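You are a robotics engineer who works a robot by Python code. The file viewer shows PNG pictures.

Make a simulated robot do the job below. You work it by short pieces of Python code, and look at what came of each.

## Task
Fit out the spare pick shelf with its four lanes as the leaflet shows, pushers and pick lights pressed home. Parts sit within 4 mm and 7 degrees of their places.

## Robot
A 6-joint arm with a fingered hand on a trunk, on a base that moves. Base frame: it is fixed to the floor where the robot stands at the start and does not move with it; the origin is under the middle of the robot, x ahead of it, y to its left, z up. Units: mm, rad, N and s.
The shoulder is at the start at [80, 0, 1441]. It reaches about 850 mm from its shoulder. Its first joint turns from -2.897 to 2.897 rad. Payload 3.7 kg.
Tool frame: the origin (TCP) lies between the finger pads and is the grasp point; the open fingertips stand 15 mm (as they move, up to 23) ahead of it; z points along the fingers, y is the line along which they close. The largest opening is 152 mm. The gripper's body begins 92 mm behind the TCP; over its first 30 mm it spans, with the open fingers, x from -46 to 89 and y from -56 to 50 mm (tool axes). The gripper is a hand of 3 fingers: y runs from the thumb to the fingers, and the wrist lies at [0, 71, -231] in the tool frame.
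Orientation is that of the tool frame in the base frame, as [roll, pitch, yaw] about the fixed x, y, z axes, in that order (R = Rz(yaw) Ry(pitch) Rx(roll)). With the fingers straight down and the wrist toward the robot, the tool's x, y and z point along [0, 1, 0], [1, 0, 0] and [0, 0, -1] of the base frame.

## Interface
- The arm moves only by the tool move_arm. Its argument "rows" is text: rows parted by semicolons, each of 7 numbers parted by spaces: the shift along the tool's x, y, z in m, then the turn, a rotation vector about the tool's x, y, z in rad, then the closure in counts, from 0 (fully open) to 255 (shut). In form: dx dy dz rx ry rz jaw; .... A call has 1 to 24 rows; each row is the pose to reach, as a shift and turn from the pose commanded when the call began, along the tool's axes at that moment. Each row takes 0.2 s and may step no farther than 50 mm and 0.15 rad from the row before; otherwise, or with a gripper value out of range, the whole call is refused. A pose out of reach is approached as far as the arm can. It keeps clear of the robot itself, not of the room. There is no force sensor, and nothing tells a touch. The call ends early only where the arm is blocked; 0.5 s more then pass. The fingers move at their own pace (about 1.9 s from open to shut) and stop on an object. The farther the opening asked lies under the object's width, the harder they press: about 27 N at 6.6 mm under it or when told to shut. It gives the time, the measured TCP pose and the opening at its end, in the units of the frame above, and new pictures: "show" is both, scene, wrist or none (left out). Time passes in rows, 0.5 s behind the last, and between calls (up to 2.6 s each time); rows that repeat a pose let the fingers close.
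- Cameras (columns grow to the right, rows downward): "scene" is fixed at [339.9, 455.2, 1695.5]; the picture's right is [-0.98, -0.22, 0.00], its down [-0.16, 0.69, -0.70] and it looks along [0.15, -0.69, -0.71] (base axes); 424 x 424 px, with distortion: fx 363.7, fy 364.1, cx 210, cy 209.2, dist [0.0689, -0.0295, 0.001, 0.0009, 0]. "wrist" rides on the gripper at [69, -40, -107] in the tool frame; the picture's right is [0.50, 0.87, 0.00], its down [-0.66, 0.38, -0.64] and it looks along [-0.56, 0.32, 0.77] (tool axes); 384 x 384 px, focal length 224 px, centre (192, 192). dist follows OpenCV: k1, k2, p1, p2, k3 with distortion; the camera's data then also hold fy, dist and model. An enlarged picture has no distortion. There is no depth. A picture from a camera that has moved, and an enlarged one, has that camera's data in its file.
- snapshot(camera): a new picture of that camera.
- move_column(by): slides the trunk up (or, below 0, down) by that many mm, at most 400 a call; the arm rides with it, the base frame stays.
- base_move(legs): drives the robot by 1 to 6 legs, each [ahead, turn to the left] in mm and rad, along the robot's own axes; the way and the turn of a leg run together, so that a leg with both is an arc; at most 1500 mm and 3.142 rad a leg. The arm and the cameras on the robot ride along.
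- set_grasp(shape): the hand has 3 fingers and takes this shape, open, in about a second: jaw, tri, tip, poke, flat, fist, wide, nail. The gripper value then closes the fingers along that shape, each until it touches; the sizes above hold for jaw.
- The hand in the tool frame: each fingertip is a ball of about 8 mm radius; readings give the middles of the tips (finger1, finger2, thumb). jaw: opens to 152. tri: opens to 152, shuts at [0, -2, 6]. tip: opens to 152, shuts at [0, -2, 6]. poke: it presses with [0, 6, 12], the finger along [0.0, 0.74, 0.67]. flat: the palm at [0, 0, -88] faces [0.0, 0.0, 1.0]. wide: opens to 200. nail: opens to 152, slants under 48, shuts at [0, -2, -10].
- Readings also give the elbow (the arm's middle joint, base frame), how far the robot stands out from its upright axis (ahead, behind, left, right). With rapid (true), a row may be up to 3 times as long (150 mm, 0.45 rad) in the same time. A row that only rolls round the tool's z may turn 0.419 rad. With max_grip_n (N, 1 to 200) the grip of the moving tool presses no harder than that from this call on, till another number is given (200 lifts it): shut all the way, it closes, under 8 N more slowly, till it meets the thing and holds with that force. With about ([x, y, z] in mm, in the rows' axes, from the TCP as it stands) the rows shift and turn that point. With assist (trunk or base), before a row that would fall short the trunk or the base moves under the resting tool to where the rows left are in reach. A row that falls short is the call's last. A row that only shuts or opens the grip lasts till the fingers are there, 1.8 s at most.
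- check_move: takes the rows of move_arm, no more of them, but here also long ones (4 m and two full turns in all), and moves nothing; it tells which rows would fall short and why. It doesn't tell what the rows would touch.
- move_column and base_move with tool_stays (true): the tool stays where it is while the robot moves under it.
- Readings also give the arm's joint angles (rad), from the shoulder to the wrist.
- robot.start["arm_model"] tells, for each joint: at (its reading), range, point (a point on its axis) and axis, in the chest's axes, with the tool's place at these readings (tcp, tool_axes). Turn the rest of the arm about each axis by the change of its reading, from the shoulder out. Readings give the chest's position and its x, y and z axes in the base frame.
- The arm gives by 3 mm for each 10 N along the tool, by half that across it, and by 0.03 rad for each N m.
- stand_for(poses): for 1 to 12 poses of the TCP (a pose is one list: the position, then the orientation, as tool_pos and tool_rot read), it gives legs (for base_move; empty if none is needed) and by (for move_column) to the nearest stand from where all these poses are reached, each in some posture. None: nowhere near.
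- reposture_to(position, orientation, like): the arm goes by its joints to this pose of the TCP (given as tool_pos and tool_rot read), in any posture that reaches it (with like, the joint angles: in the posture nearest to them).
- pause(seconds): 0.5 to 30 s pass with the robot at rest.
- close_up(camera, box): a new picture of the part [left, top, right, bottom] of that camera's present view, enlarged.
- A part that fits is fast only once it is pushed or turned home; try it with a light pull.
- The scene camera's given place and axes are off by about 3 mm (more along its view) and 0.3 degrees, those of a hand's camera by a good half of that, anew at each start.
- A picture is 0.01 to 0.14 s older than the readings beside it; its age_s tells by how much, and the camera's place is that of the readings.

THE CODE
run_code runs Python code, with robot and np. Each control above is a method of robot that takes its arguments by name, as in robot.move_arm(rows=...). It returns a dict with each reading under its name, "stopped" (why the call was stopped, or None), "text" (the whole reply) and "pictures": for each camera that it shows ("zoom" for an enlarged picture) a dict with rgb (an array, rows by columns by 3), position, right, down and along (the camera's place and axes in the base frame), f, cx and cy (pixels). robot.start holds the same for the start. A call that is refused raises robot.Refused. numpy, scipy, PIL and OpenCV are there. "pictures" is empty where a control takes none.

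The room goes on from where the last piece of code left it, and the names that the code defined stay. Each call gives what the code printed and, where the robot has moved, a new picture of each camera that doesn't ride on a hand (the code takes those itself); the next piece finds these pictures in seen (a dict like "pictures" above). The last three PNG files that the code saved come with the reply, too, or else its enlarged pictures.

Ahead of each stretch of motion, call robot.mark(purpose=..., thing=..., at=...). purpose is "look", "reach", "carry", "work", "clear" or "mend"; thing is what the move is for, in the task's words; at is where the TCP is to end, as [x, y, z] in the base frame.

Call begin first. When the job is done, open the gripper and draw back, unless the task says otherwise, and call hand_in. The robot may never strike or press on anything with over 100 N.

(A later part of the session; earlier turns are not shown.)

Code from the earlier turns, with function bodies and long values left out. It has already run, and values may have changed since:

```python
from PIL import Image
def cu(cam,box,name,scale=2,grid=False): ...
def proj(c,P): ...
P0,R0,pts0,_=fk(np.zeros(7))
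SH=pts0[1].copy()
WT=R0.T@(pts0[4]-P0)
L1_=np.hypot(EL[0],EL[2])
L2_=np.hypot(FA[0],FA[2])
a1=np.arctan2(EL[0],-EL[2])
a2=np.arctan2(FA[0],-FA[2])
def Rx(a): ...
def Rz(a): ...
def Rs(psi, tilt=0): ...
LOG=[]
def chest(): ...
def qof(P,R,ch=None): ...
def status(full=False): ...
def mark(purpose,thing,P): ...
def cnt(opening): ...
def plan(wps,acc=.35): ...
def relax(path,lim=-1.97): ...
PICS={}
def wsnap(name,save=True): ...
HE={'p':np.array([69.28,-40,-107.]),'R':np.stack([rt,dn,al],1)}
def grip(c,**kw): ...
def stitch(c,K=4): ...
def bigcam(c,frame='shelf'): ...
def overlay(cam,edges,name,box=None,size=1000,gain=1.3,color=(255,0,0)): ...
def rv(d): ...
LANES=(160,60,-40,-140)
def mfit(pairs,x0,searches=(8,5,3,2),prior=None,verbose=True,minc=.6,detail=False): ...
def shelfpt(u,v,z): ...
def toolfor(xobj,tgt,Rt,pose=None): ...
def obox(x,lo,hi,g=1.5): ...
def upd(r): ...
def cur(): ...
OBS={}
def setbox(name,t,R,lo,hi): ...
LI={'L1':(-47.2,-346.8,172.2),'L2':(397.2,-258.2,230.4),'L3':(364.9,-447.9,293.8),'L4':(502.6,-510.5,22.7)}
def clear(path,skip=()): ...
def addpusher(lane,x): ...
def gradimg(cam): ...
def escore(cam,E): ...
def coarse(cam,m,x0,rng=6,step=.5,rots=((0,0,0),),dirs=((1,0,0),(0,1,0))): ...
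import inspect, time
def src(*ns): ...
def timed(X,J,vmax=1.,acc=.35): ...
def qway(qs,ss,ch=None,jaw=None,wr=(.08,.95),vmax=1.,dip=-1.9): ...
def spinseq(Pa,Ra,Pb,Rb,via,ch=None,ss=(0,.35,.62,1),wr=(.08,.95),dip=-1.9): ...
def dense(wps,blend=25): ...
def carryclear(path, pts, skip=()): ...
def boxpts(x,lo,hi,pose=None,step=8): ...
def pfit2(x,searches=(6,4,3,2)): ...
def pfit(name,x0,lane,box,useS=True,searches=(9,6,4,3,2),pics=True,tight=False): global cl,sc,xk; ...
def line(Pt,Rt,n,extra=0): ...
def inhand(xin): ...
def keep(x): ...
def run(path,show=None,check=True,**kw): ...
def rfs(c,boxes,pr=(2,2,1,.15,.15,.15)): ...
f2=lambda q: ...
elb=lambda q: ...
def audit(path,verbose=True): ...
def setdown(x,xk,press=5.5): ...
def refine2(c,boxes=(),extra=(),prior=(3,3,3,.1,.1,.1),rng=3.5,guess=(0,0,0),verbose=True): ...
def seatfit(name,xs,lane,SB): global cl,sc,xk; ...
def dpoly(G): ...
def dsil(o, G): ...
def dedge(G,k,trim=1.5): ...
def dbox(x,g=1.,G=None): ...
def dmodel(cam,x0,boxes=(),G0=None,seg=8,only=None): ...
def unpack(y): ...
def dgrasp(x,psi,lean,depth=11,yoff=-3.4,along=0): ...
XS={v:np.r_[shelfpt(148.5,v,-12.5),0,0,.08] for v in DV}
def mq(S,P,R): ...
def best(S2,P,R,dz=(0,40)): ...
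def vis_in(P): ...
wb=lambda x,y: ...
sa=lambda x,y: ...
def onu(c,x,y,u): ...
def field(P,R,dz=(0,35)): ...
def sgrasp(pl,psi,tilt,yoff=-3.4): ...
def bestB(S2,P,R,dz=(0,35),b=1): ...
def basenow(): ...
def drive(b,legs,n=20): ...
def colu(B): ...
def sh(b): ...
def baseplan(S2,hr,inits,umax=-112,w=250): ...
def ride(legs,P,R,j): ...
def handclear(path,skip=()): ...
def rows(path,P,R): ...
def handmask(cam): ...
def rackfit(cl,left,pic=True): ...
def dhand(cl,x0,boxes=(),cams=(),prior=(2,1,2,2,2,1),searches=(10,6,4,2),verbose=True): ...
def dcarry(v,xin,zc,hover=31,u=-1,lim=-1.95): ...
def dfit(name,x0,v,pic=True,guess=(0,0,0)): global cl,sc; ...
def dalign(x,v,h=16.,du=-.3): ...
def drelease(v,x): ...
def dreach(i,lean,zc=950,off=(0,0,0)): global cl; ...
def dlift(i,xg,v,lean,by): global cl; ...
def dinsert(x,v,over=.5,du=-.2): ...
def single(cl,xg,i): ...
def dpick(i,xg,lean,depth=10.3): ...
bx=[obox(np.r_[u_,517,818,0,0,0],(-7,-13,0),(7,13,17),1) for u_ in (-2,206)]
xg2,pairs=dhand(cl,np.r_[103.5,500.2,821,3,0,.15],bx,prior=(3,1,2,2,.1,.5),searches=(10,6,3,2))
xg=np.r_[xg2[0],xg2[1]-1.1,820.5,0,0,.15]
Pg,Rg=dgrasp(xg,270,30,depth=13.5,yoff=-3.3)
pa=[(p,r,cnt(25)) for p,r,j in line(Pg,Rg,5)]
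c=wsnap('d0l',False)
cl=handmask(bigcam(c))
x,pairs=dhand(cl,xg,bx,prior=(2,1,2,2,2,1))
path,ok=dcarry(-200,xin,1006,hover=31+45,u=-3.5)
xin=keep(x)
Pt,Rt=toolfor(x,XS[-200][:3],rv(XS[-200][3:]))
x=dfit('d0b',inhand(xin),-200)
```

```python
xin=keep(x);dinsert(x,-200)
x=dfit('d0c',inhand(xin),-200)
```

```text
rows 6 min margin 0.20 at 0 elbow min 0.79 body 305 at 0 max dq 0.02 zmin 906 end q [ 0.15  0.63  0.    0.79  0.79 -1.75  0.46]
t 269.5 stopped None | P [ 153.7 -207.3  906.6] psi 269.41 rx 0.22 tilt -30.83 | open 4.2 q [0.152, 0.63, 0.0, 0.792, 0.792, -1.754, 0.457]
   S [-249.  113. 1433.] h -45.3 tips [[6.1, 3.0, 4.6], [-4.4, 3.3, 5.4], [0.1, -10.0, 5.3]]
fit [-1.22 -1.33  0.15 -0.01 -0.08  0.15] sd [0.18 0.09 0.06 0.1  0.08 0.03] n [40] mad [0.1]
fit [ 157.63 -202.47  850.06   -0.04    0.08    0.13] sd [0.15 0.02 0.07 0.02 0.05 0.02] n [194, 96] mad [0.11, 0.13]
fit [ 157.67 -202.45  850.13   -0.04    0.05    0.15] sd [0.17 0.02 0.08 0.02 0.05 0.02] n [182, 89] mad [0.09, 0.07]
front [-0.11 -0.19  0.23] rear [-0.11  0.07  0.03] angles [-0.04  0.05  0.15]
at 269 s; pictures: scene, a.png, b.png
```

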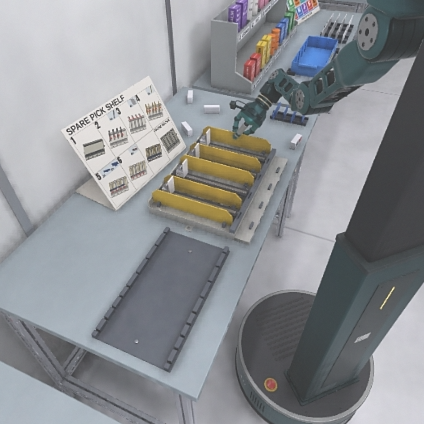

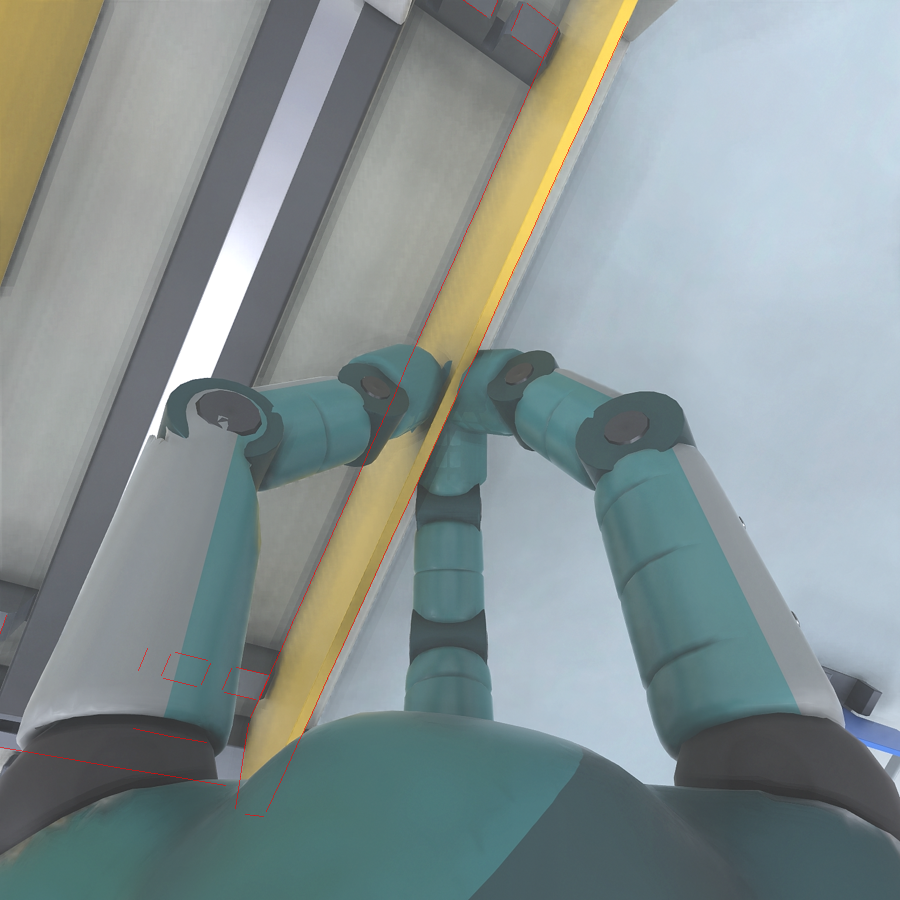

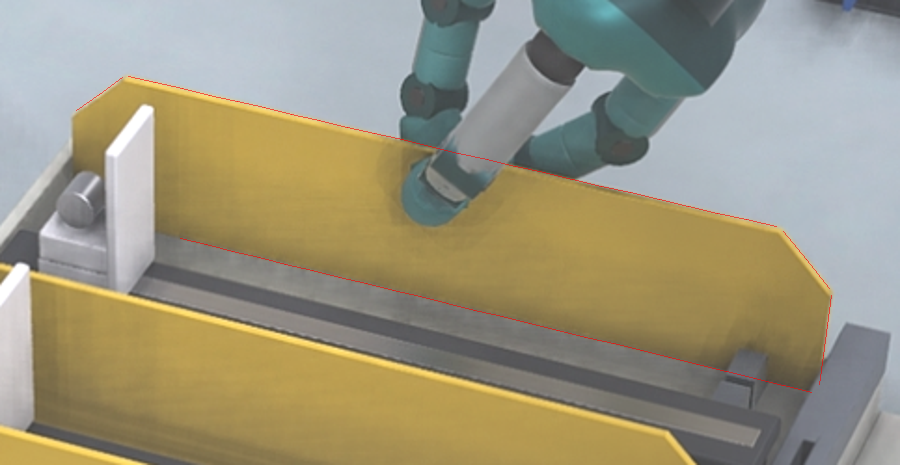

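```python
drelease(-200,x)
print(sorted(set(tuple(l['stands out']) for l in LOG if 'stands out' in l))[::8])
print(np.min([l['stands out'] for l in LOG if 'stands out' in l],0))
z=cu('scene',[250,90,400,240],'a',2.2)
z=cu('scene',[220,260,384,424],'b',2)
```

```text
t 270.8 stopped None | P [ 153.7 -207.2  906.3] psi 269.41 rx 0.22 tilt -30.83 | open 26.1 q [0.152, 0.632, 0.0, 0.791, 0.792, -1.754, 0.457]
   S [-249.  113. 1433.] h -45.3 tips [[17.5, 10.8, 6.1], [-18.3, 10.2, 5.5], [-0.1, -21.4, 6.0]]
[(268.0, 268.0, 304.0, 527.0), (268.0, 268.0, 631.0, 304.0), (268.0, 268.0, 698.0, 304.0), (336.0, 268.0, 437.0, 304.0), (351.0, 268.0, 304.0, 304.0), (357.0, 268.0, 304.0, 346.0), (375.0, 268.0, 304.0, 304.0), (411.0, 268.0, 304.0, 304.0), (518.0, 268.0, 540.0, 304.0), (552.0, 268.0, 416.0, 304.0), (559.0, 268.0, 304.0, 304.0), (603.0, 268.0, 304.0, 304.0), (635.0, 268.0, 304.0, 400.0)]
[268. 268. 304. 304.]
at 272 s; pictures: scene, a.png, b.png
```

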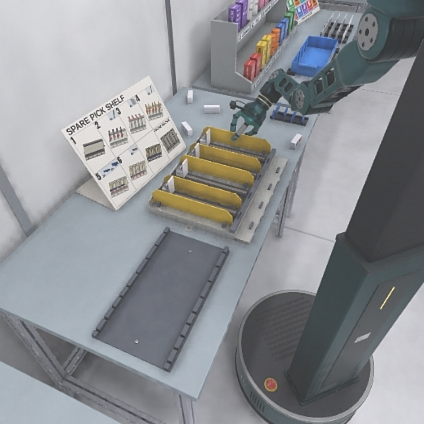

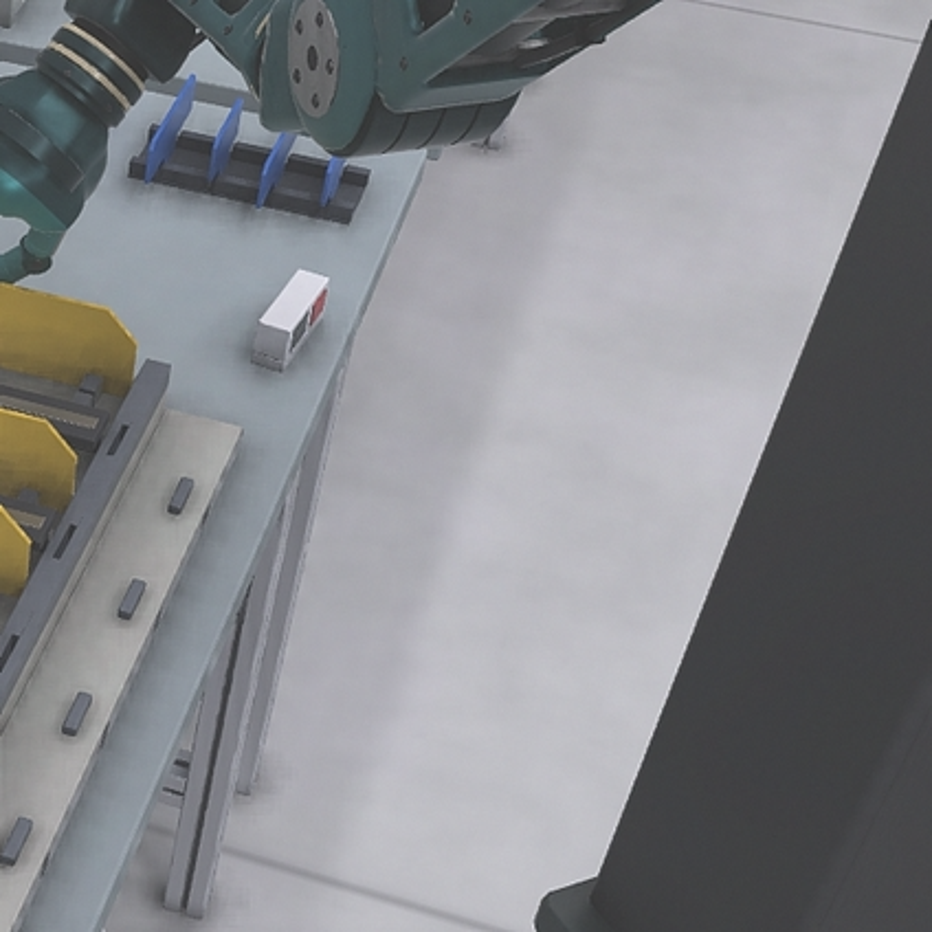

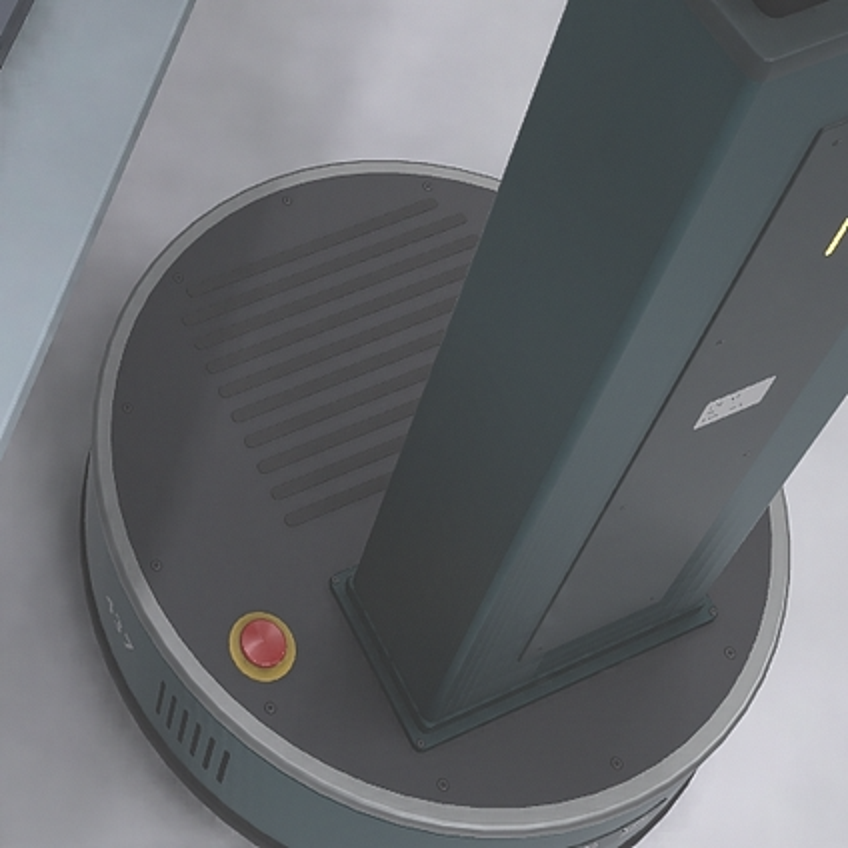

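```python
print(L1_,L2_,a1,a2,WT,SH,R0.round(3))
def vRz(a):
    c,s=np.cos(a),np.sin(a);z=np.zeros_like(a);return np.stack([np.stack([c,-s,z],-1),np.stack([s,c,z],-1),np.stack([z,z,z+1],-1)],-2)
def vRy(a):
    c,s=np.cos(a),np.sin(a);z=np.zeros_like(a);return np.stack([np.stack([c,z,s],-1),np.stack([z,z+1,z],-1),np.stack([-s,z,c],-1)],-2)
def vik(S,h,P,R):
    # S (...,3) shoulder, h heading -> margin, sign of q7, q1
    w=P+R@WT-S;az=np.arctan2(w[...,1],w[...,0]);r=np.hypot(w[...,0],w[...,1]);d=np.hypot(r,w[...,2])
    c=(d*d-L1_**2-L2_**2)/(2*L1_*L2_);g=np.arccos(np.clip(c,-1,1))
    th=np.arctan2(r,-w[...,2])-np.arctan2(L2_*np.sin(g),L1_+L2_*np.cos(g));q2=th-a1;q4=g+a1-a2
    M=np.swapaxes(vRz(az)@vRy(-(q2+q4)),-1,-2)@(R@R0.T)
    q6=-np.arccos(np.clip(M[...,2,2],-1,1));q5=-np.arctan2(M[...,1,2],M[...,0,2]);q7=-np.arctan2(M[...,2,1],-M[...,2,0])
    q1=-((az-h+np.pi)%(2*np.pi)-np.pi);body=np.full(r.shape,9.)
    for s in (0,.33,.67,1):
        rr=L1_*np.sin(th)*(1-s)+r*s;x_=80+rr*np.cos(q1);y_=rr*np.sin(q1)
        body=np.minimum(body,(np.hypot(np.maximum(np.maximum(x_+72,-270-x_),0),np.maximum(np.abs(y_)-120,0))-69)/200)
    m=np.min([q6+2.007,2.97-np.abs(q7),(q4-.5)*.6,2.52-q4,2.86-np.abs(q5),2.8-np.abs(q1),body+.03,(r-110)/300,-q6-.15],0)
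    return np.where(c<1,m,-1),np.sign(q7),q1
b=basenow();c_,A_=chest();print(vik((c_+A_@SH)[None],b[2],*cur()),qof(*cur()))
GH=np.radians(np.arange(-90,61,15));GU=np.arange(-420,-39,20.);GV=np.arange(-460,460,25.)
BB=np.stack(np.meshgrid(GU,GV,GH,indexing='ij'),-1).reshape(-1,3)
okb=(colu(BB)<=-111.5)&(np.hypot(BB[:,0]+60,BB[:,1]+575)>330)&(np.hypot(BB[:,0]+60,BB[:,1]-660)>330);BB=BB[okb];print(len(BB))
SZ=np.arange(1475,1180,-30.)
SS=np.concatenate([np.repeat((BB[:,:2]+80*np.c_[np.cos(BB[:,2]),np.sin(BB[:,2])])[:,None],len(SZ),1),np.broadcast_to(SZ[None,:,None],(len(BB),len(SZ),1))],-1)
def vf(P,R,dz=(0,35)):
    o=[vik(SS,BB[:,2:3],P+[0,0,d],R) for d in dz];m=np.min([x_[0] for x_ in o],0);m=np.where(o[0][1]==o[-1][1],m,-1)
    return {s:np.where(o[0][1]==s,m,-1) for s in (-1,1)}
t0=time.time();f=vf(*sgrasp((86.5,-530,852),0,0));print(time.time()-t0)
```

```text
343.07626786556347 264.0502142291786 0.10220910745580994 -0.13315408456756125 [   0.10376403   70.72339711 -230.60493607] [79.99053899  0.19281091  0.10000072] [[ 0.     0.766  0.643]
 [ 1.     0.    -0.   ]
 [-0.     0.643 -0.766]]
(array([0.17463819]), array([1.]), array([0.15396023])) [ 0.15201309  0.6304452   0.          0.79140149  0.79244603 -1.75538833  0.45463508]
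4939
0.14956378936767578
at 272 s; pictures: none, as the robot has not moved
```

```python
RU=[86.5,46.5,6.5,-33.5];TL=(-30,-20,-10,0,10,20,30)
FP={(i,psi,t):vf(*sgrasp((RU[i],-530,852),psi,t)) for i in range(4) for psi in (0,180) for t in TL}
FL={(v,t):vf(*sgrasp((9,v-2.6,883.5),180,t),dz=(0,30)) for v in LANES for t in TL}
def pairm(i,v,br,psis=(0,180),tl=TL):
    o=np.array([np.minimum(FP[i,psi,t][br[0]].max(1),FL[v,t][br[1]].max(1)) for psi in psis for t in tl]);return o.max(0),o.argmax(0)
S2_=SS[:,0,:2]
for br in ((1,1),(-1,-1)):
  for asg in ({160:1,60:0,-40:3,-140:2},{160:3,60:0,-40:1,-140:2},{160:1,60:2,-40:3,-140:0},{160:3,60:2,-40:1,-140:0}):
    M=np.array([pairm(i,v,br)[0] for v,i in asg.items()]);k=M.min(0).argmax()
    print(br,asg,M[:,k].round(2),BB[k,:2],np.degrees(BB[k,2]).round(),S2_[k].round())
  for v in LANES:
    for i in ((1,3) if v in (160,-40) else (0,2)):
        m,a=pairm(i,v,br);k=m.argmax();print('   ',v,i,'%.2f'%m[k],S2_[k].round(),np.degrees(BB[k,2]).round(),(0,180)[a[k]//7],TL[a[k]%7],(m>.08).sum())
```

```text
(1, 1) {160: 1, 60: 0, -40: 3, -140: 2} [-0.06 -0.01  0.15  0.3 ] [-380.  115.] -30.0 [-311.   75.]
(1, 1) {160: 3, 60: 0, -40: 1, -140: 2} [-0.06 -0.01  0.15  0.3 ] [-380.  115.] -30.0 [-311.   75.]
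(1, 1) {160: 1, 60: 2, -40: 3, -140: 0} [-0.06  0.04  0.15 -0.01] [-380.  115.] -30.0 [-311.   75.]
(1, 1) {160: 3, 60: 2, -40: 1, -140: 0} [-0.06  0.04  0.15 -0.01] [-380.  115.] -30.0 [-311.   75.]
    160 1 -0.03 [-320.   90.] 0.0 180 -30 0
    160 3 0.01 [-343.  119.] -15.0 180 -30 0
    60 0 0.03 [-291.   80.] 30.0 180 -30 0
    60 2 0.09 [-331.  100.] -30.0 180 -30 2
    -40 1 0.18 [-223.   47.] 45.0 180 -10 295
    -40 3 0.24 [-243.  122.] 45.0 180 -30 522
    -140 0 0.33 [-260.  -16.] 60.0 180 -10 1466
    -140 2 0.39 [-280.   35.] -90.0 180 -20 1708
(-1, -1) {160: 1, 60: 0, -40: 3, -140: 2} [0.21 0.13 0.15 0.1 ] [-260. -135.] -45.0 [-203. -192.]
(-1, -1) {160: 3, 60: 0, -40: 1, -140: 2} [0.24 0.13 0.15 0.1 ] [-260. -135.] -45.0 [-203. -192.]
(-1, -1) {160: 1, 60: 2, -40: 3, -140: 0} [0.09 0.08 0.1  0.09] [-300. -210.] -30.0 [-231. -250.]
(-1, -1) {160: 3, 60: 2, -40: 1, -140: 0} [0.1  0.08 0.09 0.09] [-300. -210.] -30.0 [-231. -250.]
    160 1 0.42 [  -3. -189.] 15.0 0 30 1047
    160 3 0.45 [ -43. -189.] 15.0 0 20 1632
    60 0 0.25 [  -3. -214.] 15.0 0 20 505
    60 2 0.32 [ -40. -235.] 0.0 0 20 1028
    -40 1 0.17 [-220. -204.] -60.0 0 30 306
    -40 3 0.21 [ -43. -214.] 15.0 0 0 787
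    -140 0 0.19 [-359. -512.] -75.0 180 -30 37
    -140 2 0.19 [-320. -504.] -60.0 180 -30 84
at 272 s; pictures: none, as the robot has not moved
```

```python
print(LI)
for k,v in LI.items(): print(k,vis_in([v[0],v[1],832]))
def lcrop(pn,L,name,w=330):
    cam=bigcam(PICS[pn]);q=proj(cam,[LI[L][0],LI[L][1],832])[0].astype(int);box=[max(q[0]-w,0),max(q[1]-w,0),min(q[0]+w,1536),min(q[1]+w,1536)]
    im=Image.fromarray(np.clip(cam['rgb']*1.2,0,255).astype(np.uint8)).crop(box);im.resize((int(im.width*1.5),int(im.height*1.5)),Image.BICUBIC).save(name+'.png');print(box)
lcrop('p4_pre','L3','a',260);lcrop('p3h','L2','b')
```

```text
{'L1': (-47.2, -346.8, 172.2), 'L2': (397.2, -258.2, 230.4), 'L3': (364.9, -447.9, 293.8), 'L4': (502.6, -510.5, 22.7)}
L1 [('p1_pre', array([1106.,  932.]), 283), ('p1_grip', array([1121., 1017.]), 255), ('d4a', array([1451., 1385.]), 468), ('d4b', array([1486., 1422.]), 449), ('d4c', array([1516., 1460.]), 434), ('d3a', array([1352., 1358.]), 441), ('d3c', array([1403., 1436.]), 410), ('d2a', array([1181., 1312.]), 402), ('d2c', array([1217., 1388.]), 373), ('d1a', array([1035., 1229.]), 389), ('d1c', array([1068., 1313.]), 356), ('d0a', array([ 799., 1372.]), 300), ('d0b', array([ 817., 1429.]), 282), ('d0c', array([ 833., 1480.]), 267)]
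L2 [('t1_hover', array([ 64., 955.]), 287), ('t1_b', array([168., 994.]), 292), ('t1_c', array([156., 994.]), 288), ('t1_d', array([173., 979.]), 295), ('t1_e', array([ 186., 1112.]), 268), ('t1_f', array([ 142., 1125.]), 257), ('t1_g', array([ 245., 1054.]), 283), ('t1_h', array([ 29., 990.]), 250), ('p4_pre', array([ 914., 1040.]), 318)]
L3 [('p4_pre', array([1427.,  658.]), 215), ('p3h', array([151., 182.]), 160), ('p2h', array([1254.,  807.]), 262), ('p2g', array([1292.,  905.]), 239)]
L4 [('p4_pre', array([1127.,   59.]), 142), ('p3h', array([399., 722.]), 281), ('p2h', array([1309.,  995.]), 364), ('p2g', array([1347., 1076.]), 340)]
[np.int64(1166), np.int64(398), 1536, np.int64(918)]
[np.int64(1047), 0, 1536, np.int64(215)]
at 272 s; pictures: a.png, b.png
```

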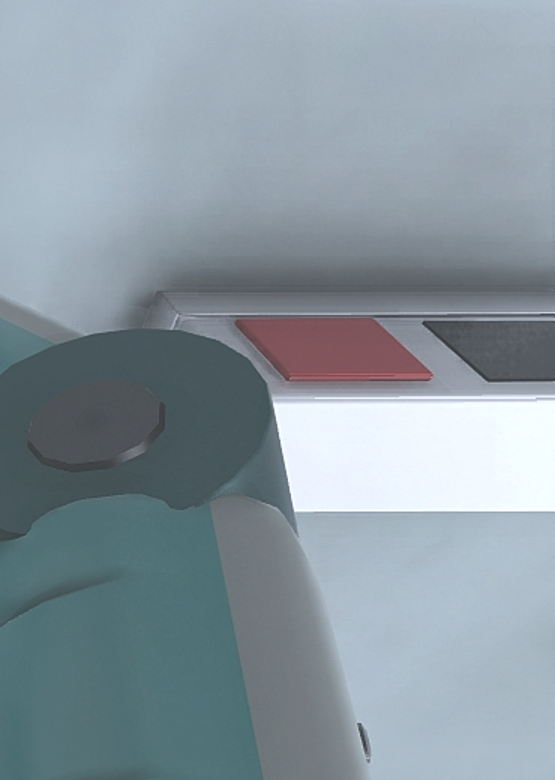

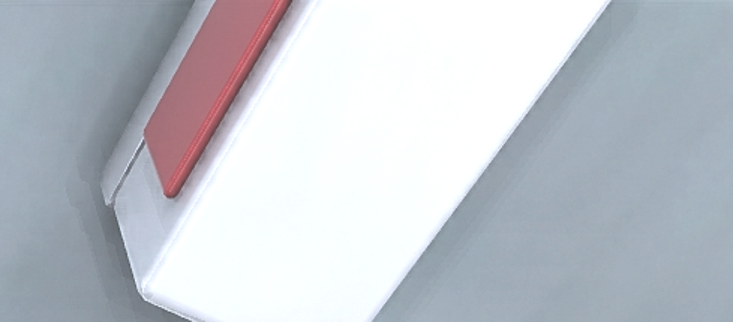

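```python
def lgrasp(x,t,l,depth=9.,along=0.):
    # x: light frame, origin at the middle of its underside, +x toward its back; thumb on the front face
    R=Rs(x[5],t)@Rx(-np.radians(l));pl=x[:3]+rv(x[3:6])@[0,along,31-depth];return pl-R@[0,-6.2,6],R
XL={k:np.r_[v[0],v[1],816.4,0,0,(v[2]+180+180)%360-180] for k,v in LI.items()}
XLS={v:np.r_[shelfpt(-41.6,v,-32.5),0,0,.08] for v in LANES}
LT=(-20,-10,0,10,20)
GP={(k,t,l):vf(*lgrasp(XL[k],t,l)) for k in XL for t in LT for l in (10,)}
GL={(v,t,l):vf(*lgrasp(XLS[v],t,l)) for v in LANES for t in LT for l in (10,)}
def region(m,th=.08):
    k=m.argmax();g=m>th
    return '%.2f S%s h%.0f n=%d'%(m[k],S2_[k].round(),np.degrees(BB[k,2]),g.sum())+(' su%s sv%s'%((S2_[g,0].min().round(),S2_[g,0].max().round()),(S2_[g,1].min().round(),S2_[g,1].max().round())) if g.any() else '')
np.set_printoptions(legacy='1.25')
for k in XL:
    for s in (-1,1):print(k,s,region(np.max([GP[k,t,10][s].max(1) for t in LT],0)))
for v in LANES:
    for s in (-1,1):print(v,s,region(np.max([GL[v,t,10][s].max(1) for t in LT],0)))
for k in XL:
  for v in LANES:
    for br in ((-1,-1),(1,1),(-1,1),(1,-1)):
        o=np.array([np.minimum(GP[k,t,10][br[0]].max(1),GL[v,t,10][br[1]].max(1)) for t in LT]);m=o.max(0)
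        if m.max()>.05:print(k,v,br,LT[o[:,m.argmax()].argmax()],region(m))
```

```text
L1 -1 0.55 S[-51.  25.] h-30 n=2579 su(-420.0, 40.0) sv(-256.0, 311.0)
L1 1 0.18 S[-420. -540.] h-90 n=16 su(-420.0, -340.0) sv(-540.0, -490.0)
L2 -1 0.52 S[40. 40.] h0 n=1222 su(-223.0, 40.0) sv(-329.0, 290.0)
L2 1 -1.00 S[-420. -540.] h-90 n=0
L3 -1 0.62 S[ -91. -300.] h-30 n=1018 su(-303.0, 40.0) sv(-492.0, 19.0)
L3 1 -1.00 S[-420. -540.] h-90 n=0
L4 -1 -1.00 S[-420. -540.] h-90 n=0
L4 1 0.55 S[  40. -235.] h0 n=125 su(-123.0, 40.0) sv(-317.0, -35.0)
160 -1 0.30 S[-123.  397.] h45 n=338 su(-420.0, 40.0) sv(211.0, 509.0)
160 1 0.54 S[ -83. -239.] h15 n=1792 su(-420.0, 40.0) sv(-435.0, 94.0)
60 -1 0.42 S[-103.  361.] h15 n=934 su(-420.0, 40.0) sv(111.0, 509.0)
60 1 0.45 S[-103. -281.] h-15 n=1305 su(-420.0, 40.0) sv(-504.0, -6.0)
-40 -1 0.51 S[-83. 319.] h-15 n=1569 su(-420.0, 40.0) sv(11.0, 509.0)
-40 1 0.33 S[-263. -417.] h-45 n=748 su(-420.0, 40.0) sv(-540.0, -106.0)
-140 -1 0.57 S[-51. 250.] h-30 n=2149 su(-420.0, 40.0) sv(-89.0, 461.0)
-140 1 0.28 S[-303. -492.] h-45 n=262 su(-420.0, 40.0) sv(-540.0, -206.0)
L1 160 (-1, -1) 20 0.09 S[-123.  297.] h45 n=1 su(-123.0, -123.0) sv(297.0, 297.0)
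L1 160 (-1, 1) 0 0.35 S[ 20. -85.] h0 n=361 su(-171.0, 40.0) sv(-256.0, 94.0)
L1 60 (-1, -1) 20 0.23 S[-111.  280.] h30 n=210 su(-203.0, 40.0) sv(144.0, 311.0)
L1 60 (-1, 1) 0 0.30 S[  40. -160.] h0 n=186 su(-103.0, 40.0) sv(-256.0, -6.0)
L1 -40 (-1, -1) 20 0.33 S[ 20. 265.] h0 n=668 su(-343.0, 40.0) sv(11.0, 311.0)
L1 -40 (1, 1) -20 0.12 S[-379. -537.] h-75 n=10 su(-400.0, -340.0) sv(-540.0, -512.0)
L1 -40 (-1, 1) 20 0.15 S[  40. -110.] h0 n=80 su(-91.0, 40.0) sv(-256.0, -106.0)
L1 -140 (-1, -1) 20 0.42 S[  0. 190.] h0 n=1285 su(-400.0, 40.0) sv(-89.0, 311.0)
L1 -140 (1, 1) -20 0.13 S[-399. -537.] h-75 n=12 su(-420.0, -340.0) sv(-540.0, -490.0)
L2 160 (-1, 1) 0 0.30 S[ 40. -85.] h0 n=386 su(-183.0, 40.0) sv(-317.0, 94.0)
L2 60 (-1, -1) 20 0.14 S[ 40. 290.] h0 n=5 su(20.0, 40.0) sv(190.0, 290.0)
L2 60 (-1, 1) 10 0.28 S[  40. -110.] h0 n=206 su(-183.0, 40.0) sv(-300.0, -6.0)
L2 -40 (-1, -1) 20 0.32 S[ 40. 265.] h0 n=143 su(-140.0, 40.0) sv(65.0, 290.0)
L2 -40 (-1, 1) 10 0.25 S[  20. -185.] h0 n=86 su(-91.0, 40.0) sv(-275.0, -106.0)
L2 -140 (-1, -1) 20 0.42 S[ 20. 190.] h0 n=377 su(-180.0, 40.0) sv(-39.0, 290.0)
L2 -140 (-1, 1) 20 0.21 S[  40. -235.] h0 n=17 su(-71.0, 40.0) sv(-275.0, -206.0)
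L3 160 (-1, 1) -10 0.46 S[  -3. -214.] h15 n=549 su(-223.0, 40.0) sv(-354.0, 19.0)
L3 60 (-1, 1) -10 0.44 S[   0. -235.] h0 n=403 su(-243.0, 40.0) sv(-375.0, -6.0)
L3 -40 (-1, -1) -20 0.10 S[20. 15.] h0 n=2 su(20.0, 40.0) sv(15.0, 15.0)
L3 -40 (-1, 1) -10 0.31 S[ -71. -275.] h-30 n=206 su(-263.0, 40.0) sv(-381.0, -106.0)
L3 -140 (-1, -1) -20 0.20 S[ 40. -60.] h0 n=48 su(-71.0, 40.0) sv(-89.0, 19.0)
L3 -140 (-1, 1) 20 0.21 S[  40. -235.] h0 n=33 su(-143.0, 40.0) sv(-329.0, -206.0)
L4 160 (1, 1) -20 0.48 S[  -3. -214.] h15 n=124 su(-123.0, 40.0) sv(-317.0, -60.0)
L4 60 (1, 1) -10 0.42 S[  20. -235.] h0 n=100 su(-123.0, 40.0) sv(-317.0, -131.0)
L4 -40 (1, 1) 0 0.29 S[  -3. -256.] h-15 n=49 su(-123.0, 40.0) sv(-317.0, -185.0)
L4 -140 (1, 1) -10 0.13 S[ -91. -300.] h-30 n=8 su(-123.0, 40.0) sv(-317.0, -235.0)
L4 -140 (1, -1) -20 0.20 S[ 40. -60.] h0 n=8 su(-3.0, 40.0) sv(-89.0, -35.0)
at 272 s; pictures: none, as the robot has not moved
```

```python
for l in LOG:
    if 'fingertips' in l and l['t']<82:
        t=np.array(l['fingertips']);print(l['t'],l['opening'],'r',np.hypot(t[:,0],t[:,1]).round(1),'z',t[:,2].round(),'Z',l['tool_pos'][2])
```

```text
1.0 152.0 r [84.8 83.2 84.4] z [6. 6. 6.] Z 1025.1
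4.0 152.0 r [84.8 83.2 84.4] z [6. 6. 6.] Z 1027.1
7.4 100.5 r [56.4 58.6 58.6] z [6. 6. 5.] Z 975.1
10.6 53.6 r [35.4 34.7 35.4] z [6. 6. 6.] Z 900.4
11.8 53.3 r [35.4 34.7 33.5] z [6. 6. 6.] Z 846.2
12.7 43.0 r [29.9 28.8 31.9] z [6. 7. 6.] Z 846.3
15.6 39.6 r [16.6 15.2 34. ] z [1. 3. 7.] Z 907.3
17.1 39.5 r [16.6 15.2 34. ] z [1. 3. 7.] Z 888.2
18.4 39.7 r [16.6 15.2 34. ] z [1. 3. 7.] Z 873.9
19.9 67.8 r [42.1 41.9 41.8] z [6. 6. 6.] Z 874.1
22.3 50.4 r [33.9 33.7 32.2] z [6. 6. 6.] Z 877.7
23.6 53.8 r [35.9 35.9 34.4] z [7. 7. 7.] Z 844.7
24.9 41.4 r [19.8 19.3 30.7] z [3. 3. 6.] Z 845.3
28.0 41.6 r [21.1 20.1 30.7] z [4. 4. 6.] Z 901.1
29.3 41.9 r [21.8 20.8 30.7] z [4. 4. 6.] Z 888.1
30.8 41.9 r [21.4 20.  30.7] z [5. 4. 6.] Z 871.4
32.1 64.8 r [39.9 40.4 40.7] z [6. 6. 6.] Z 871.2
34.8 53.8 r [35.3 34.5 35.7] z [5. 5. 6.] Z 872.2
35.8 53.8 r [35.3 34.5 35.7] z [5. 5. 6.] Z 844.5
37.1 39.8 r [18.2 17.8 29.9] z [2. 2. 6.] Z 844.4
38.6 40.8 r [18.2 17.8 30.5] z [2. 2. 7.] Z 918.6
40.5 41.1 r [19.1 20.6 30.5] z [3. 3. 7.] Z 919.2
42.4 41.1 r [19.1 20.6 30.5] z [3. 3. 7.] Z 900.8
44.0 41.0 r [19.1 20.6 30.5] z [3. 3. 7.] Z 870.9
45.0 63.9 r [40.9 39.3 40.8] z [6. 6. 5.] Z 870.8
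47.8 55.2 r [36.4 35.5 35.5] z [6. 6. 6.] Z 870.4
48.8 55.2 r [36.4 35.5 35.5] z [6. 6. 6.] Z 843.9
50.1 29.1 r [10.5  6.3 13.1] z [-0. -2.  1.] Z 844.1
53.6 21.7 r [19.8 18.6 19.8] z [6. 6. 7.] Z 898.2
55.5 21.7 r [19.8 18.6 19.8] z [6. 6. 7.] Z 887.4
56.3 21.7 r [19.8 18.6 19.8] z [6. 6. 7.] Z 887.2
57.7 21.7 r [19.8 18.6 18.9] z [6. 6. 6.] Z 893.6
60.3 21.7 r [19.8 18.6 18.9] z [6. 6. 6.] Z 893.0
62.6 21.6 r [19.8 18.6 18.9] z [6. 6. 6.] Z 874.0
63.8 22.0 r [19.8 14.3 19. ] z [6. 4. 7.] Z 868.4
65.2 22.0 r [17.6 14.6 19. ] z [5. 4. 7.] Z 867.1
66.8 72.7 r [48.6 50.4 39.7] z [4. 5. 6.] Z 866.7
68.6 64.3 r [41.5 39.9 40.9] z [6. 6. 6.] Z 875.2
69.9 64.3 r [41.5 39.9 40.6] z [6. 6. 6.] Z 938.4
71.8 64.3 r [41.5 39.9 40.6] z [6. 6. 6.] Z 937.3
75.9 48.2 r [33.  32.1 34.1] z [5. 6. 6.] Z 977.2
79.6 35.8 r [26.1 26.8 26.5] z [6. 7. 6.] Z 908.3
80.9 35.8 r [26.1 26.8 26.5] z [6. 7. 6.] Z 875.3
at 272 s; pictures: none, as the robot has not moved
```

```python
SZf=np.arange(1475,1100,-10.)
def atstand(b,P,R,dz=(0,35),th=.07):
    S=np.c_[np.tile(sh(b),(len(SZf),1)),SZf];o=[vik(S,b[2],P+[0,0,d],R) for d in dz];m=np.min([x_[0] for x_ in o],0);k=m.argmax();g=SZf[m>th]
    return '%s%.2f[%s]'%('BA'[int(o[0][1][k]<0)],m[k],'%d-%d'%(g.min(),g.max()) if len(g) else '')
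b=basenow()
for t in (-35,-30,-25,-20,-10,0):
    print(t,[atstand(b,*sgrasp((RU[i],-530,852),180,t)) for i in range(4)],[atstand(b,*sgrasp((9,v-2.6,883.5),180,t),dz=(0,30)) for v in (60,-40,-140)])
for b in ([-42,-215,0],[-62,-225,0]):
  b=np.array(b,float);print(b)
  for t in (0,10,20,30):
    print(t,[atstand(b,*sgrasp((RU[i],-530,852),0,t)) for i in range(4)],[atstand(b,*sgrasp((9,v-2.6,883.5),180,t),dz=(0,30)) for v in (160,60,-40)])
  for t in (-10,0,10):
    print(' L',t,[atstand(b,*lgrasp(XL[k],t,10)) for k in XL],[atstand(b,*lgrasp(XLS[v],t,10)) for v in LANES])
```

```text
-35 ['B0.24[1105-1215]', 'B0.33[1105-1265]', 'B0.40[1105-1295]', 'B0.45[1105-1315]'] ['A0.18[1445-1475]', 'B0.15[1325-1395]', 'B0.27[1285-1475]']
-30 ['B0.14[1105-1155]', 'B0.25[1105-1225]', 'B0.33[1105-1265]', 'B0.39[1105-1295]'] ['A0.11[1465-1475]', 'B0.16[1335-1455]', 'B0.31[1285-1475]']
-25 ['B-0.05[]', 'B0.14[1105-1165]', 'B0.24[1105-1225]', 'B0.30[1105-1265]'] ['A0.03[]', 'B0.17[1335-1475]', 'B0.36[1275-1475]']
-20 ['B-1.00[]', 'B-0.08[]', 'B0.11[1105-1145]', 'B0.20[1105-1205]'] ['B-0.04[]', 'B0.19[1335-1475]', 'B0.41[1255-1475]']
-10 ['B-1.00[]', 'B-1.00[]', 'B-1.00[]', 'B-1.00[]'] ['B-0.00[]', 'B0.25[1325-1475]', 'B0.55[1275-1475]']
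0 ['B-1.00[]', 'B-1.00[]', 'B-1.00[]', 'B-1.00[]'] ['B0.13[1375-1475]', 'B0.35[1295-1475]', 'B0.66[1295-1475]']
[ -42. -215.    0.]
0 ['A0.15[1455-1475]', 'A0.21[1435-1475]', 'A0.28[1405-1475]', 'A0.36[1375-1475]'] ['A0.17[1445-1475]', 'A0.05[]', 'A-0.04[]']
10 ['A0.23[1425-1475]', 'A0.31[1395-1475]', 'A0.40[1365-1475]', 'A0.45[1335-1475]'] ['A0.23[1415-1475]', 'A0.14[1455-1475]', 'A-0.06[]']
20 ['A0.34[1385-1475]', 'A0.42[1345-1475]', 'A0.42[1315-1475]', 'A0.41[1285-1475]'] ['A0.22[1365-1475]', 'A0.12[1405-1475]', 'A-0.07[]']
30 ['A0.37[1335-1475]', 'A0.34[1295-1475]', 'A0.30[1295-1475]', 'A0.29[1295-1475]'] ['A0.18[1315-1475]', 'A-0.02[]', 'A-0.07[]']
 L -10 ['A0.25[1395-1475]', 'A0.09[1475-1475]', 'A0.45[1265-1475]', 'B0.43[1125-1405]'] ['B0.38[1335-1475]', 'B0.34[1345-1475]', 'B0.08[1385-1475]', 'B-0.21[]']
 L 0 ['A0.12[1365-1475]', 'A0.12[1465-1475]', 'A0.45[1255-1475]', 'B0.33[1135-1345]'] ['B0.39[1365-1475]', 'B0.38[1385-1475]', 'B0.22[1375-1475]', 'B-0.10[]']
 L 10 ['A-0.02[]', 'A0.19[1445-1475]', 'A0.38[1235-1475]', 'B0.21[1105-1255]'] ['B0.31[1395-1475]', 'B0.25[1425-1475]', 'B0.27[1415-1475]', 'B0.04[]']
[ -62. -225.    0.]
0 ['A0.10[1465-1475]', 'A0.16[1445-1475]', 'A0.24[1425-1475]', 'A0.32[1395-1475]'] ['A0.21[1425-1475]', 'A0.10[1465-1475]', 'A0.03[]']
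10 ['A0.18[1435-1475]', 'A0.26[1415-1475]', 'A0.35[1385-1475]', 'A0.45[1345-1475]'] ['A0.29[1395-1475]', 'A0.21[1425-1475]', 'A0.05[]']
20 ['A0.28[1405-1475]', 'A0.37[1365-1475]', 'A0.40[1335-1475]', 'A0.38[1305-1475]'] ['A0.27[1345-1475]', 'A0.20[1385-1475]', 'A0.03[]']
30 ['A0.37[1365-1475]', 'A0.33[1315-1475]', 'A0.29[1295-1475]', 'A0.26[1305-1475]'] ['A0.25[1295-1475]', 'A0.09[1335-1475]', 'A-0.02[]']
 L -10 ['A0.21[1405-1475]', 'A0.13[1465-1475]', 'A0.47[1255-1475]', 'B0.42[1105-1385]'] ['B0.43[1335-1475]', 'B0.41[1355-1475]', 'B0.10[1375-1475]', 'B-0.22[]']
 L 0 ['A0.07[]', 'A0.14[1455-1475]', 'A0.48[1245-1475]', 'B0.32[1105-1325]'] ['B0.41[1375-1475]', 'B0.35[1395-1475]', 'B0.24[1385-1475]', 'B-0.09[]']
 L 10 ['A-0.07[]', 'A0.20[1445-1475]', 'A0.44[1235-1475]', 'B0.19[1105-1225]'] ['B0.30[1395-1475]', 'B0.22[1435-1475]', 'B0.22[1435-1475]', 'B0.05[]']
at 272 s; pictures: none, as the robot has not moved
```

```python
def dpoly(G):
    L,H=G['L']/2,G['H']
    if 'tw' in G:
        w,d,c=G['tw']/2,G['td'],G['c'];return [(-L,0),(-w,0),(-w,-d),(w,-d),(w,0),(L,0),(L,H-c),(L-c,H),(-L+c,H),(-L,H-c)]
    return [(-L,0),(L,0),(L,H-G['rz']),(L-G['rx'],H),(-L+G['fx'],H),(-L,H-G['fz'])]
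def dedge(G,k,trim=None):
    trim=trim or (.7 if 'tw' in G else 1.5)
    p=dpoly(G);i,s=k;a,b=np.array(p[i]),np.array(p[(i+1)%len(p)]);d=(b-a)/np.linalg.norm(b-a);a=a+d*trim;b=b-d*trim
    return np.array([a[0],s*G['t'],a[1]]),np.array([b[0],s*G['t'],b[1]])
SGL=dict(L=110.,H=30.6,tw=30.,td=12.4,c=5.,t=1.5);SGS=dict(SGL,L=70.)
SG=[SGL,SGS,SGL,SGS]
XR=[np.array([86.4-40*i,-531,832.4,0,0,90.]) for i in range(4)]
def rackbars(x,n=4):
    o=[]
    for dv in (-21,21):
        for du in (-20,20): o.append(obox(np.r_[x[0]+du,x[1]+dv,816,0,0,0],(-17.5,-5,0),(17.5,5,16.5),.5))
    return o
def sbox(x,G,g=1.): return [obox(x,(-G['L']/2,-1.5,0),(G['L']/2,1.5,G['H']),g),obox(x,(-15,-1.5,-G['td']),(15,1.5,0),g)]
cg=handmask(bigcam(PICS['p2g']));ch_=handmask(bigcam(PICS['p2h']))
ks=['L','H','tw','td','c']
for cm,nm in ((cg,'a'),(ch_,'b')):
    m=dmodel(cm,XR[0],rackbars(XR[0]),G0=SGL,seg=5);x0=coarse(cm,lambda x:m(x,SGL),XR[0],4,.5)
    mod=lambda y:m(np.r_[y[:3],y[3],0,y[4]] if 0 else np.r_[y[:3],0,0,y[3]],dict(SGL,**dict(zip(ks[1:],y[4:]))))
    y=mfit([(cm,mod)],np.r_[x0[:3],90,[SGL[k] for k in ks[1:]]],searches=(10,6,3,2),prior=[9]*8,minc=1.)
    overlay(cm,mod(y),nm,size=700,gain=1.4)
```

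```text
fit [  86.23 -531.65  832.2    90.03   31.05   30.08   11.93    5.05] sd [0.15 0.46 0.33 0.03 0.12 0.72 0.26 0.2 ] n [90] mad [0.09]
fit [  86.61 -531.97  831.42   89.96   30.93   29.9    11.45    5.13] sd [0.2  0.63 0.59 0.03 0.17 0.59 0.34 0.33] n [84] mad [0.07]
at 272 s; pictures: a.png, b.png
```

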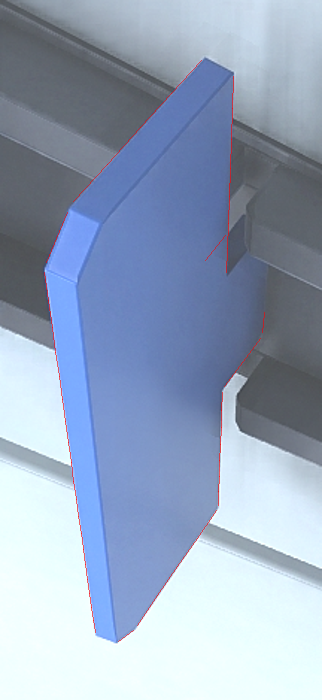

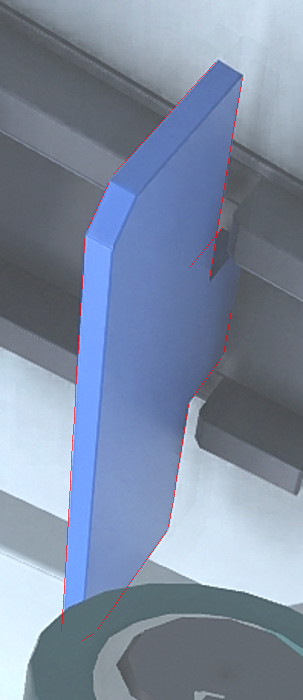

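```python
SGL.update(H=31.,td=12.);SGS.update(H=31.,td=12.)
XR=[np.array([86.4-40*i,-530.5,831.4,0,0,90.]) for i in range(4)]
OBS.pop('stoprack');setbox('srack',(0,0,0),np.eye(3),(-54,-558,816),(107,-503,833))
for i in range(4): setbox('st%d'%i,XR[i][:3],rv(XR[i][3:]),(-SG[i]['L']/2,-1.5,0),(SG[i]['L']/2,1.5,31))
def stgrasp(x,psi,tilt,depth=11.5):
    R=Rs(psi+x[5]-90,tilt);pl=x[:3]+rv(x[3:])@[0,0,31-depth];return pl-R@[0,-3.3,6],R
def shifted(path,dz): return [(p+[0,0,dz],r,j) for p,r,j in path]
Pg,Rg=stgrasp(XR[3],180,-28);print(Pg,atstand(basenow(),Pg,Rg))
DZ=1433-1262;P,R=cur()
wps=[dict(P=P+[0,0,45],b=25),dict(P=(90,-330,1010),R=Rs(232,-30),b=100),dict(P=Pg+[0,0,36+DZ],R=Rg,jaw=cnt(25))]
path=relax(plan(wps),-1.95);ok=audit(path);mc=clear(path[2:])
assert ok and mc>7 and qof(*path[-1][:2])[3]>.75
mark('reach','stop',Pg)
run(path);status()
upd(robot.move_column(by=float(Pg[2]+36-cur()[0][2])));status()
c=wsnap('s3h');stitch(c);cl=handmask(bigcam(c))
```

```text
[ -36.9        -527.68317062  856.19768556] B0.35[1105-1285]
rows 15 min margin 0.13 at 2 elbow min 0.84 body 285 at 5 max dq 0.13 zmin 914 end q [ 0.52  0.89  0.    0.89  0.6  -1.2   1.6 ]
clearance [('dv-200', (37, 0, 10)), ('trk-140', (89, 0, 10)), ('shelf', (91, 0, 5)), ('pu-140', (101, 0, 10))]
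t 275.0 stopped None | P [ -38.4 -526.4 1062.8] psi 179.82 rx -0.23 tilt -27.62 | open 25.3 q [0.522, 0.895, 0.0, 0.885, 0.599, -1.204, 1.604]
   S [-249.  113. 1433.] h -45.3 tips [[17.6, 10.1, 7.0], [-19.5, 11.1, 6.8], [-0.6, -20.2, 5.6]]
t 277.5 stopped None | P [ -38.6 -527.4  893. ] psi 179.79 rx -0.18 tilt -27.90 | open 25.3 q [0.522, 0.897, 0.0, 0.89, 0.599, -1.211, 1.604]
   S [-248.  114. 1260.] h -45.3 tips [[17.6, 10.1, 7.0], [-19.5, 11.1, 6.8], [-0.6, -20.2, 5.6]]
at 278 s; pictures: scene, w.png
```

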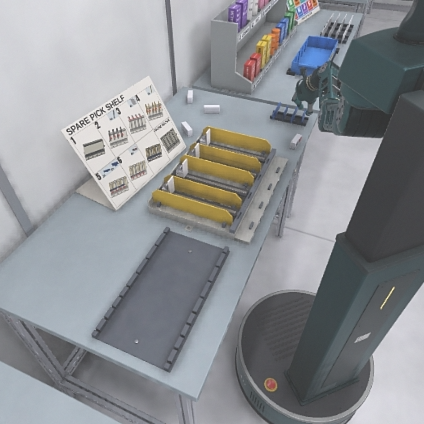

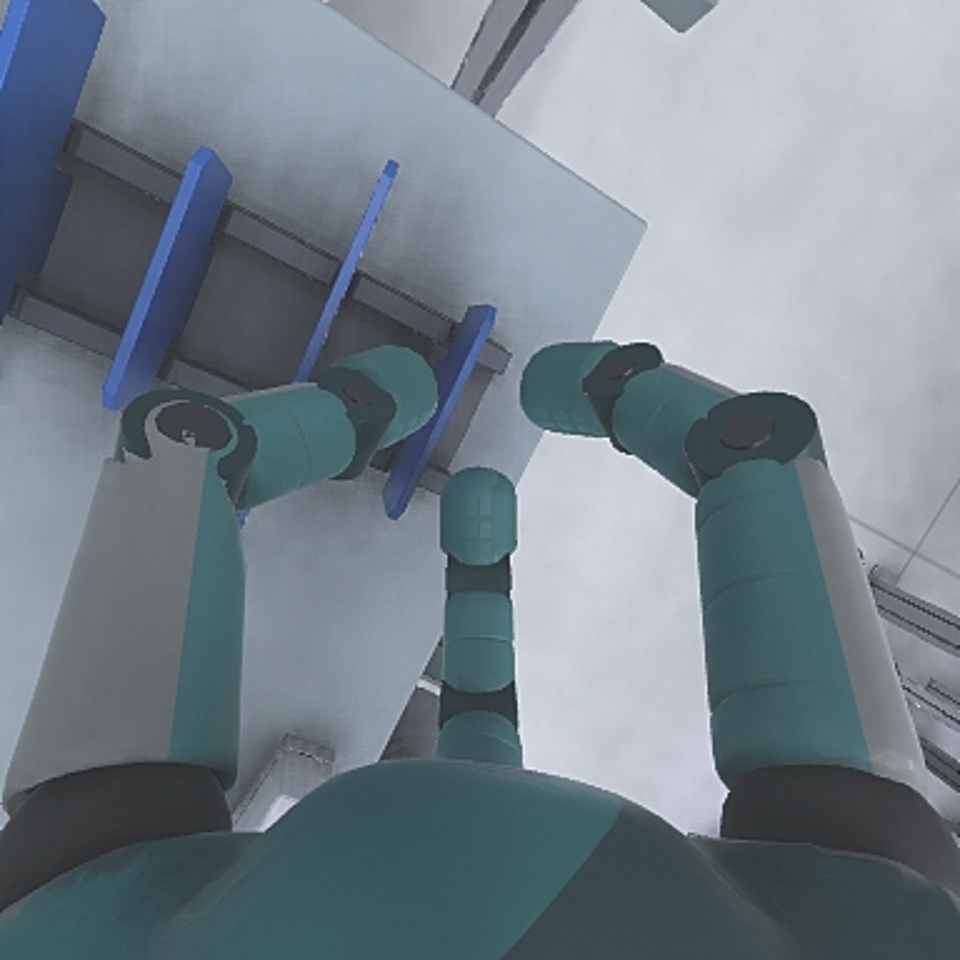

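```python
def smodel(cam,x0,G,boxes=(),seg=5):
    m=dmodel(cam,x0,boxes,G0=G,seg=seg);return lambda x:m(x,G)
def unmasked(cam,E):
    A=np.array([[e[0],e[1]] for e in E]);q=proj(cam,A.mean(1)).astype(int).clip(0,cam['rgb'].shape[0]-1);return A[~cam['mask'][q[:,1],q[:,0]]]
def srackfit(cl,left,tgt):
    gradimg(cl);Ms={i:smodel(cl,XR[i],SG[i],rackbars(XR[i])+sum([sbox(XR[j],SG[j]) for j in left if j!=i],[])) for i in left};c0=XR[tgt][:3]
    def at(y,i): D=rv([0,0,y[3]]);return np.r_[c0+y[:3]+D@(XR[i][:3]-c0),0,0,XR[i][5]+y[3]]
    mod=lambda y:sum([Ms[i](at(y,i)) for i in left],[])
    A=unmasked(cl,mod(np.zeros(4)))
    b=max((escore(cl,A+[a,b_,d]),a,b_,d) for a in np.arange(-5,5.1,.5) for b_ in np.arange(-5,5.1,.7) for d in np.arange(-3,3.1,1))
    y=mfit([(cl,mod)],np.r_[b[1:],0],searches=(6,4,3,2),prior=[5,5,2,1],minc=1.)
    overlay(cl,mod(y),'a',size=900,gain=1.3);return at(y,tgt)
xg=srackfit(cl,[0,1,2,3],3);print(xg)
```

```text
fit [-1.28  2.31 -1.28  0.11] sd [0.01 0.03 0.05 0.02] n [210] mad [0.34]
[ -34.87544884 -528.1945898   830.12058733    0.            0.           90.11372447]
at 278 s; pictures: a.png
```

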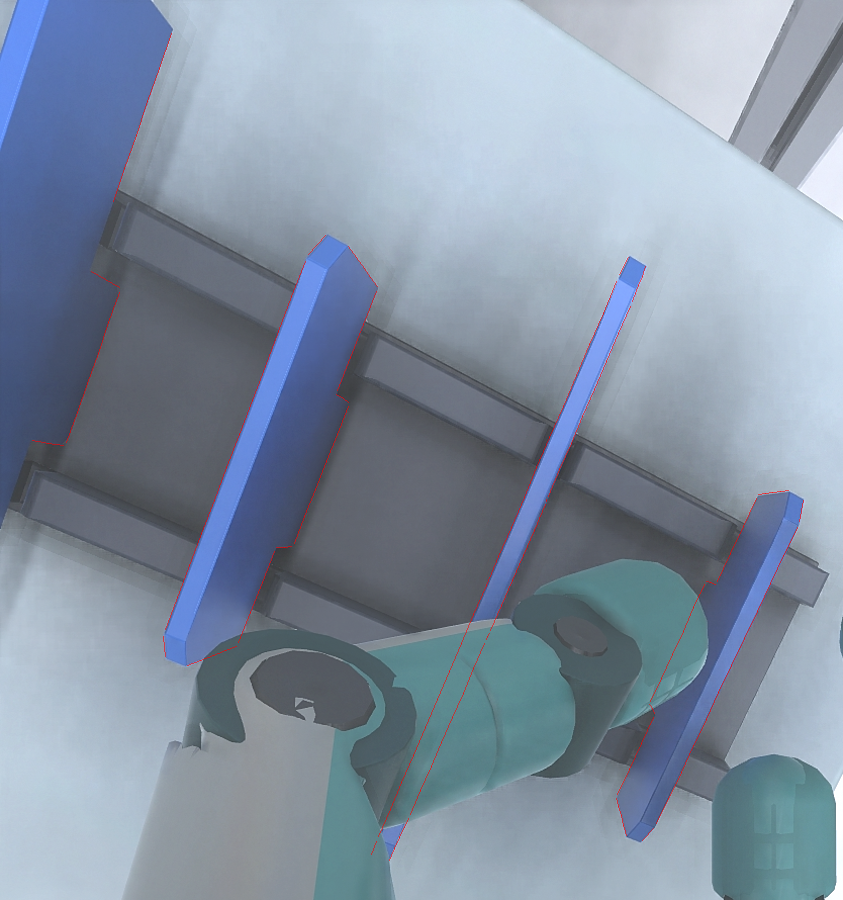

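```python
def toolpt(px,py,x=9.5):
    d=HE['R']@np.array([(px/2.5-192)/224,(py/2.5-192)/224,1]);o=HE['p'];return (o+d*(x-o[0])/d[0]).round(1)
for nm,pts in (('open25 r20.5',[(352,388),(192,422)]),('closed r10',[(400,410),(250,440)]),('open37 r27',[(330,383),(157,416)])):
    print(nm,[toolpt(*p) for p in pts],[toolpt(*p,x=11) for p in pts])
print('DIP outer',toolpt(313,376),toolpt(345,478,x=8),'PIP outer',toolpt(120,420,10.5),toolpt(180,390,10.5),toolpt(258,440,10.5))
```

```text
open25 r20.5 [array([  9.5, -33.6, -14.3]), array([  9.5, -53.1, -40.2])] [array([ 11. , -33.7, -16.6]), array([ 11. , -52.8, -41.9])]
closed r10 [array([  9.5, -23.6, -14.2]), array([  9.5, -45.2, -39.1])] [array([ 11. , -24. , -16.5]), array([ 11. , -45. , -40.8])]
open37 r27 [array([  9.5, -37.6, -15.9]), array([  9.5, -57.2, -41.8])] [array([ 11. , -37.7, -18.2]), array([ 11. , -56.8, -43.4])]
DIP outer [  9.5 -40.8 -16.1] [  8.  -29.9 -37.2] PIP outer [ 10.5 -60.1 -46.2] [ 10.5 -56.7 -35.8] [ 10.5 -44.1 -39.5]
at 278 s; pictures: none, as the robot has not moved
```

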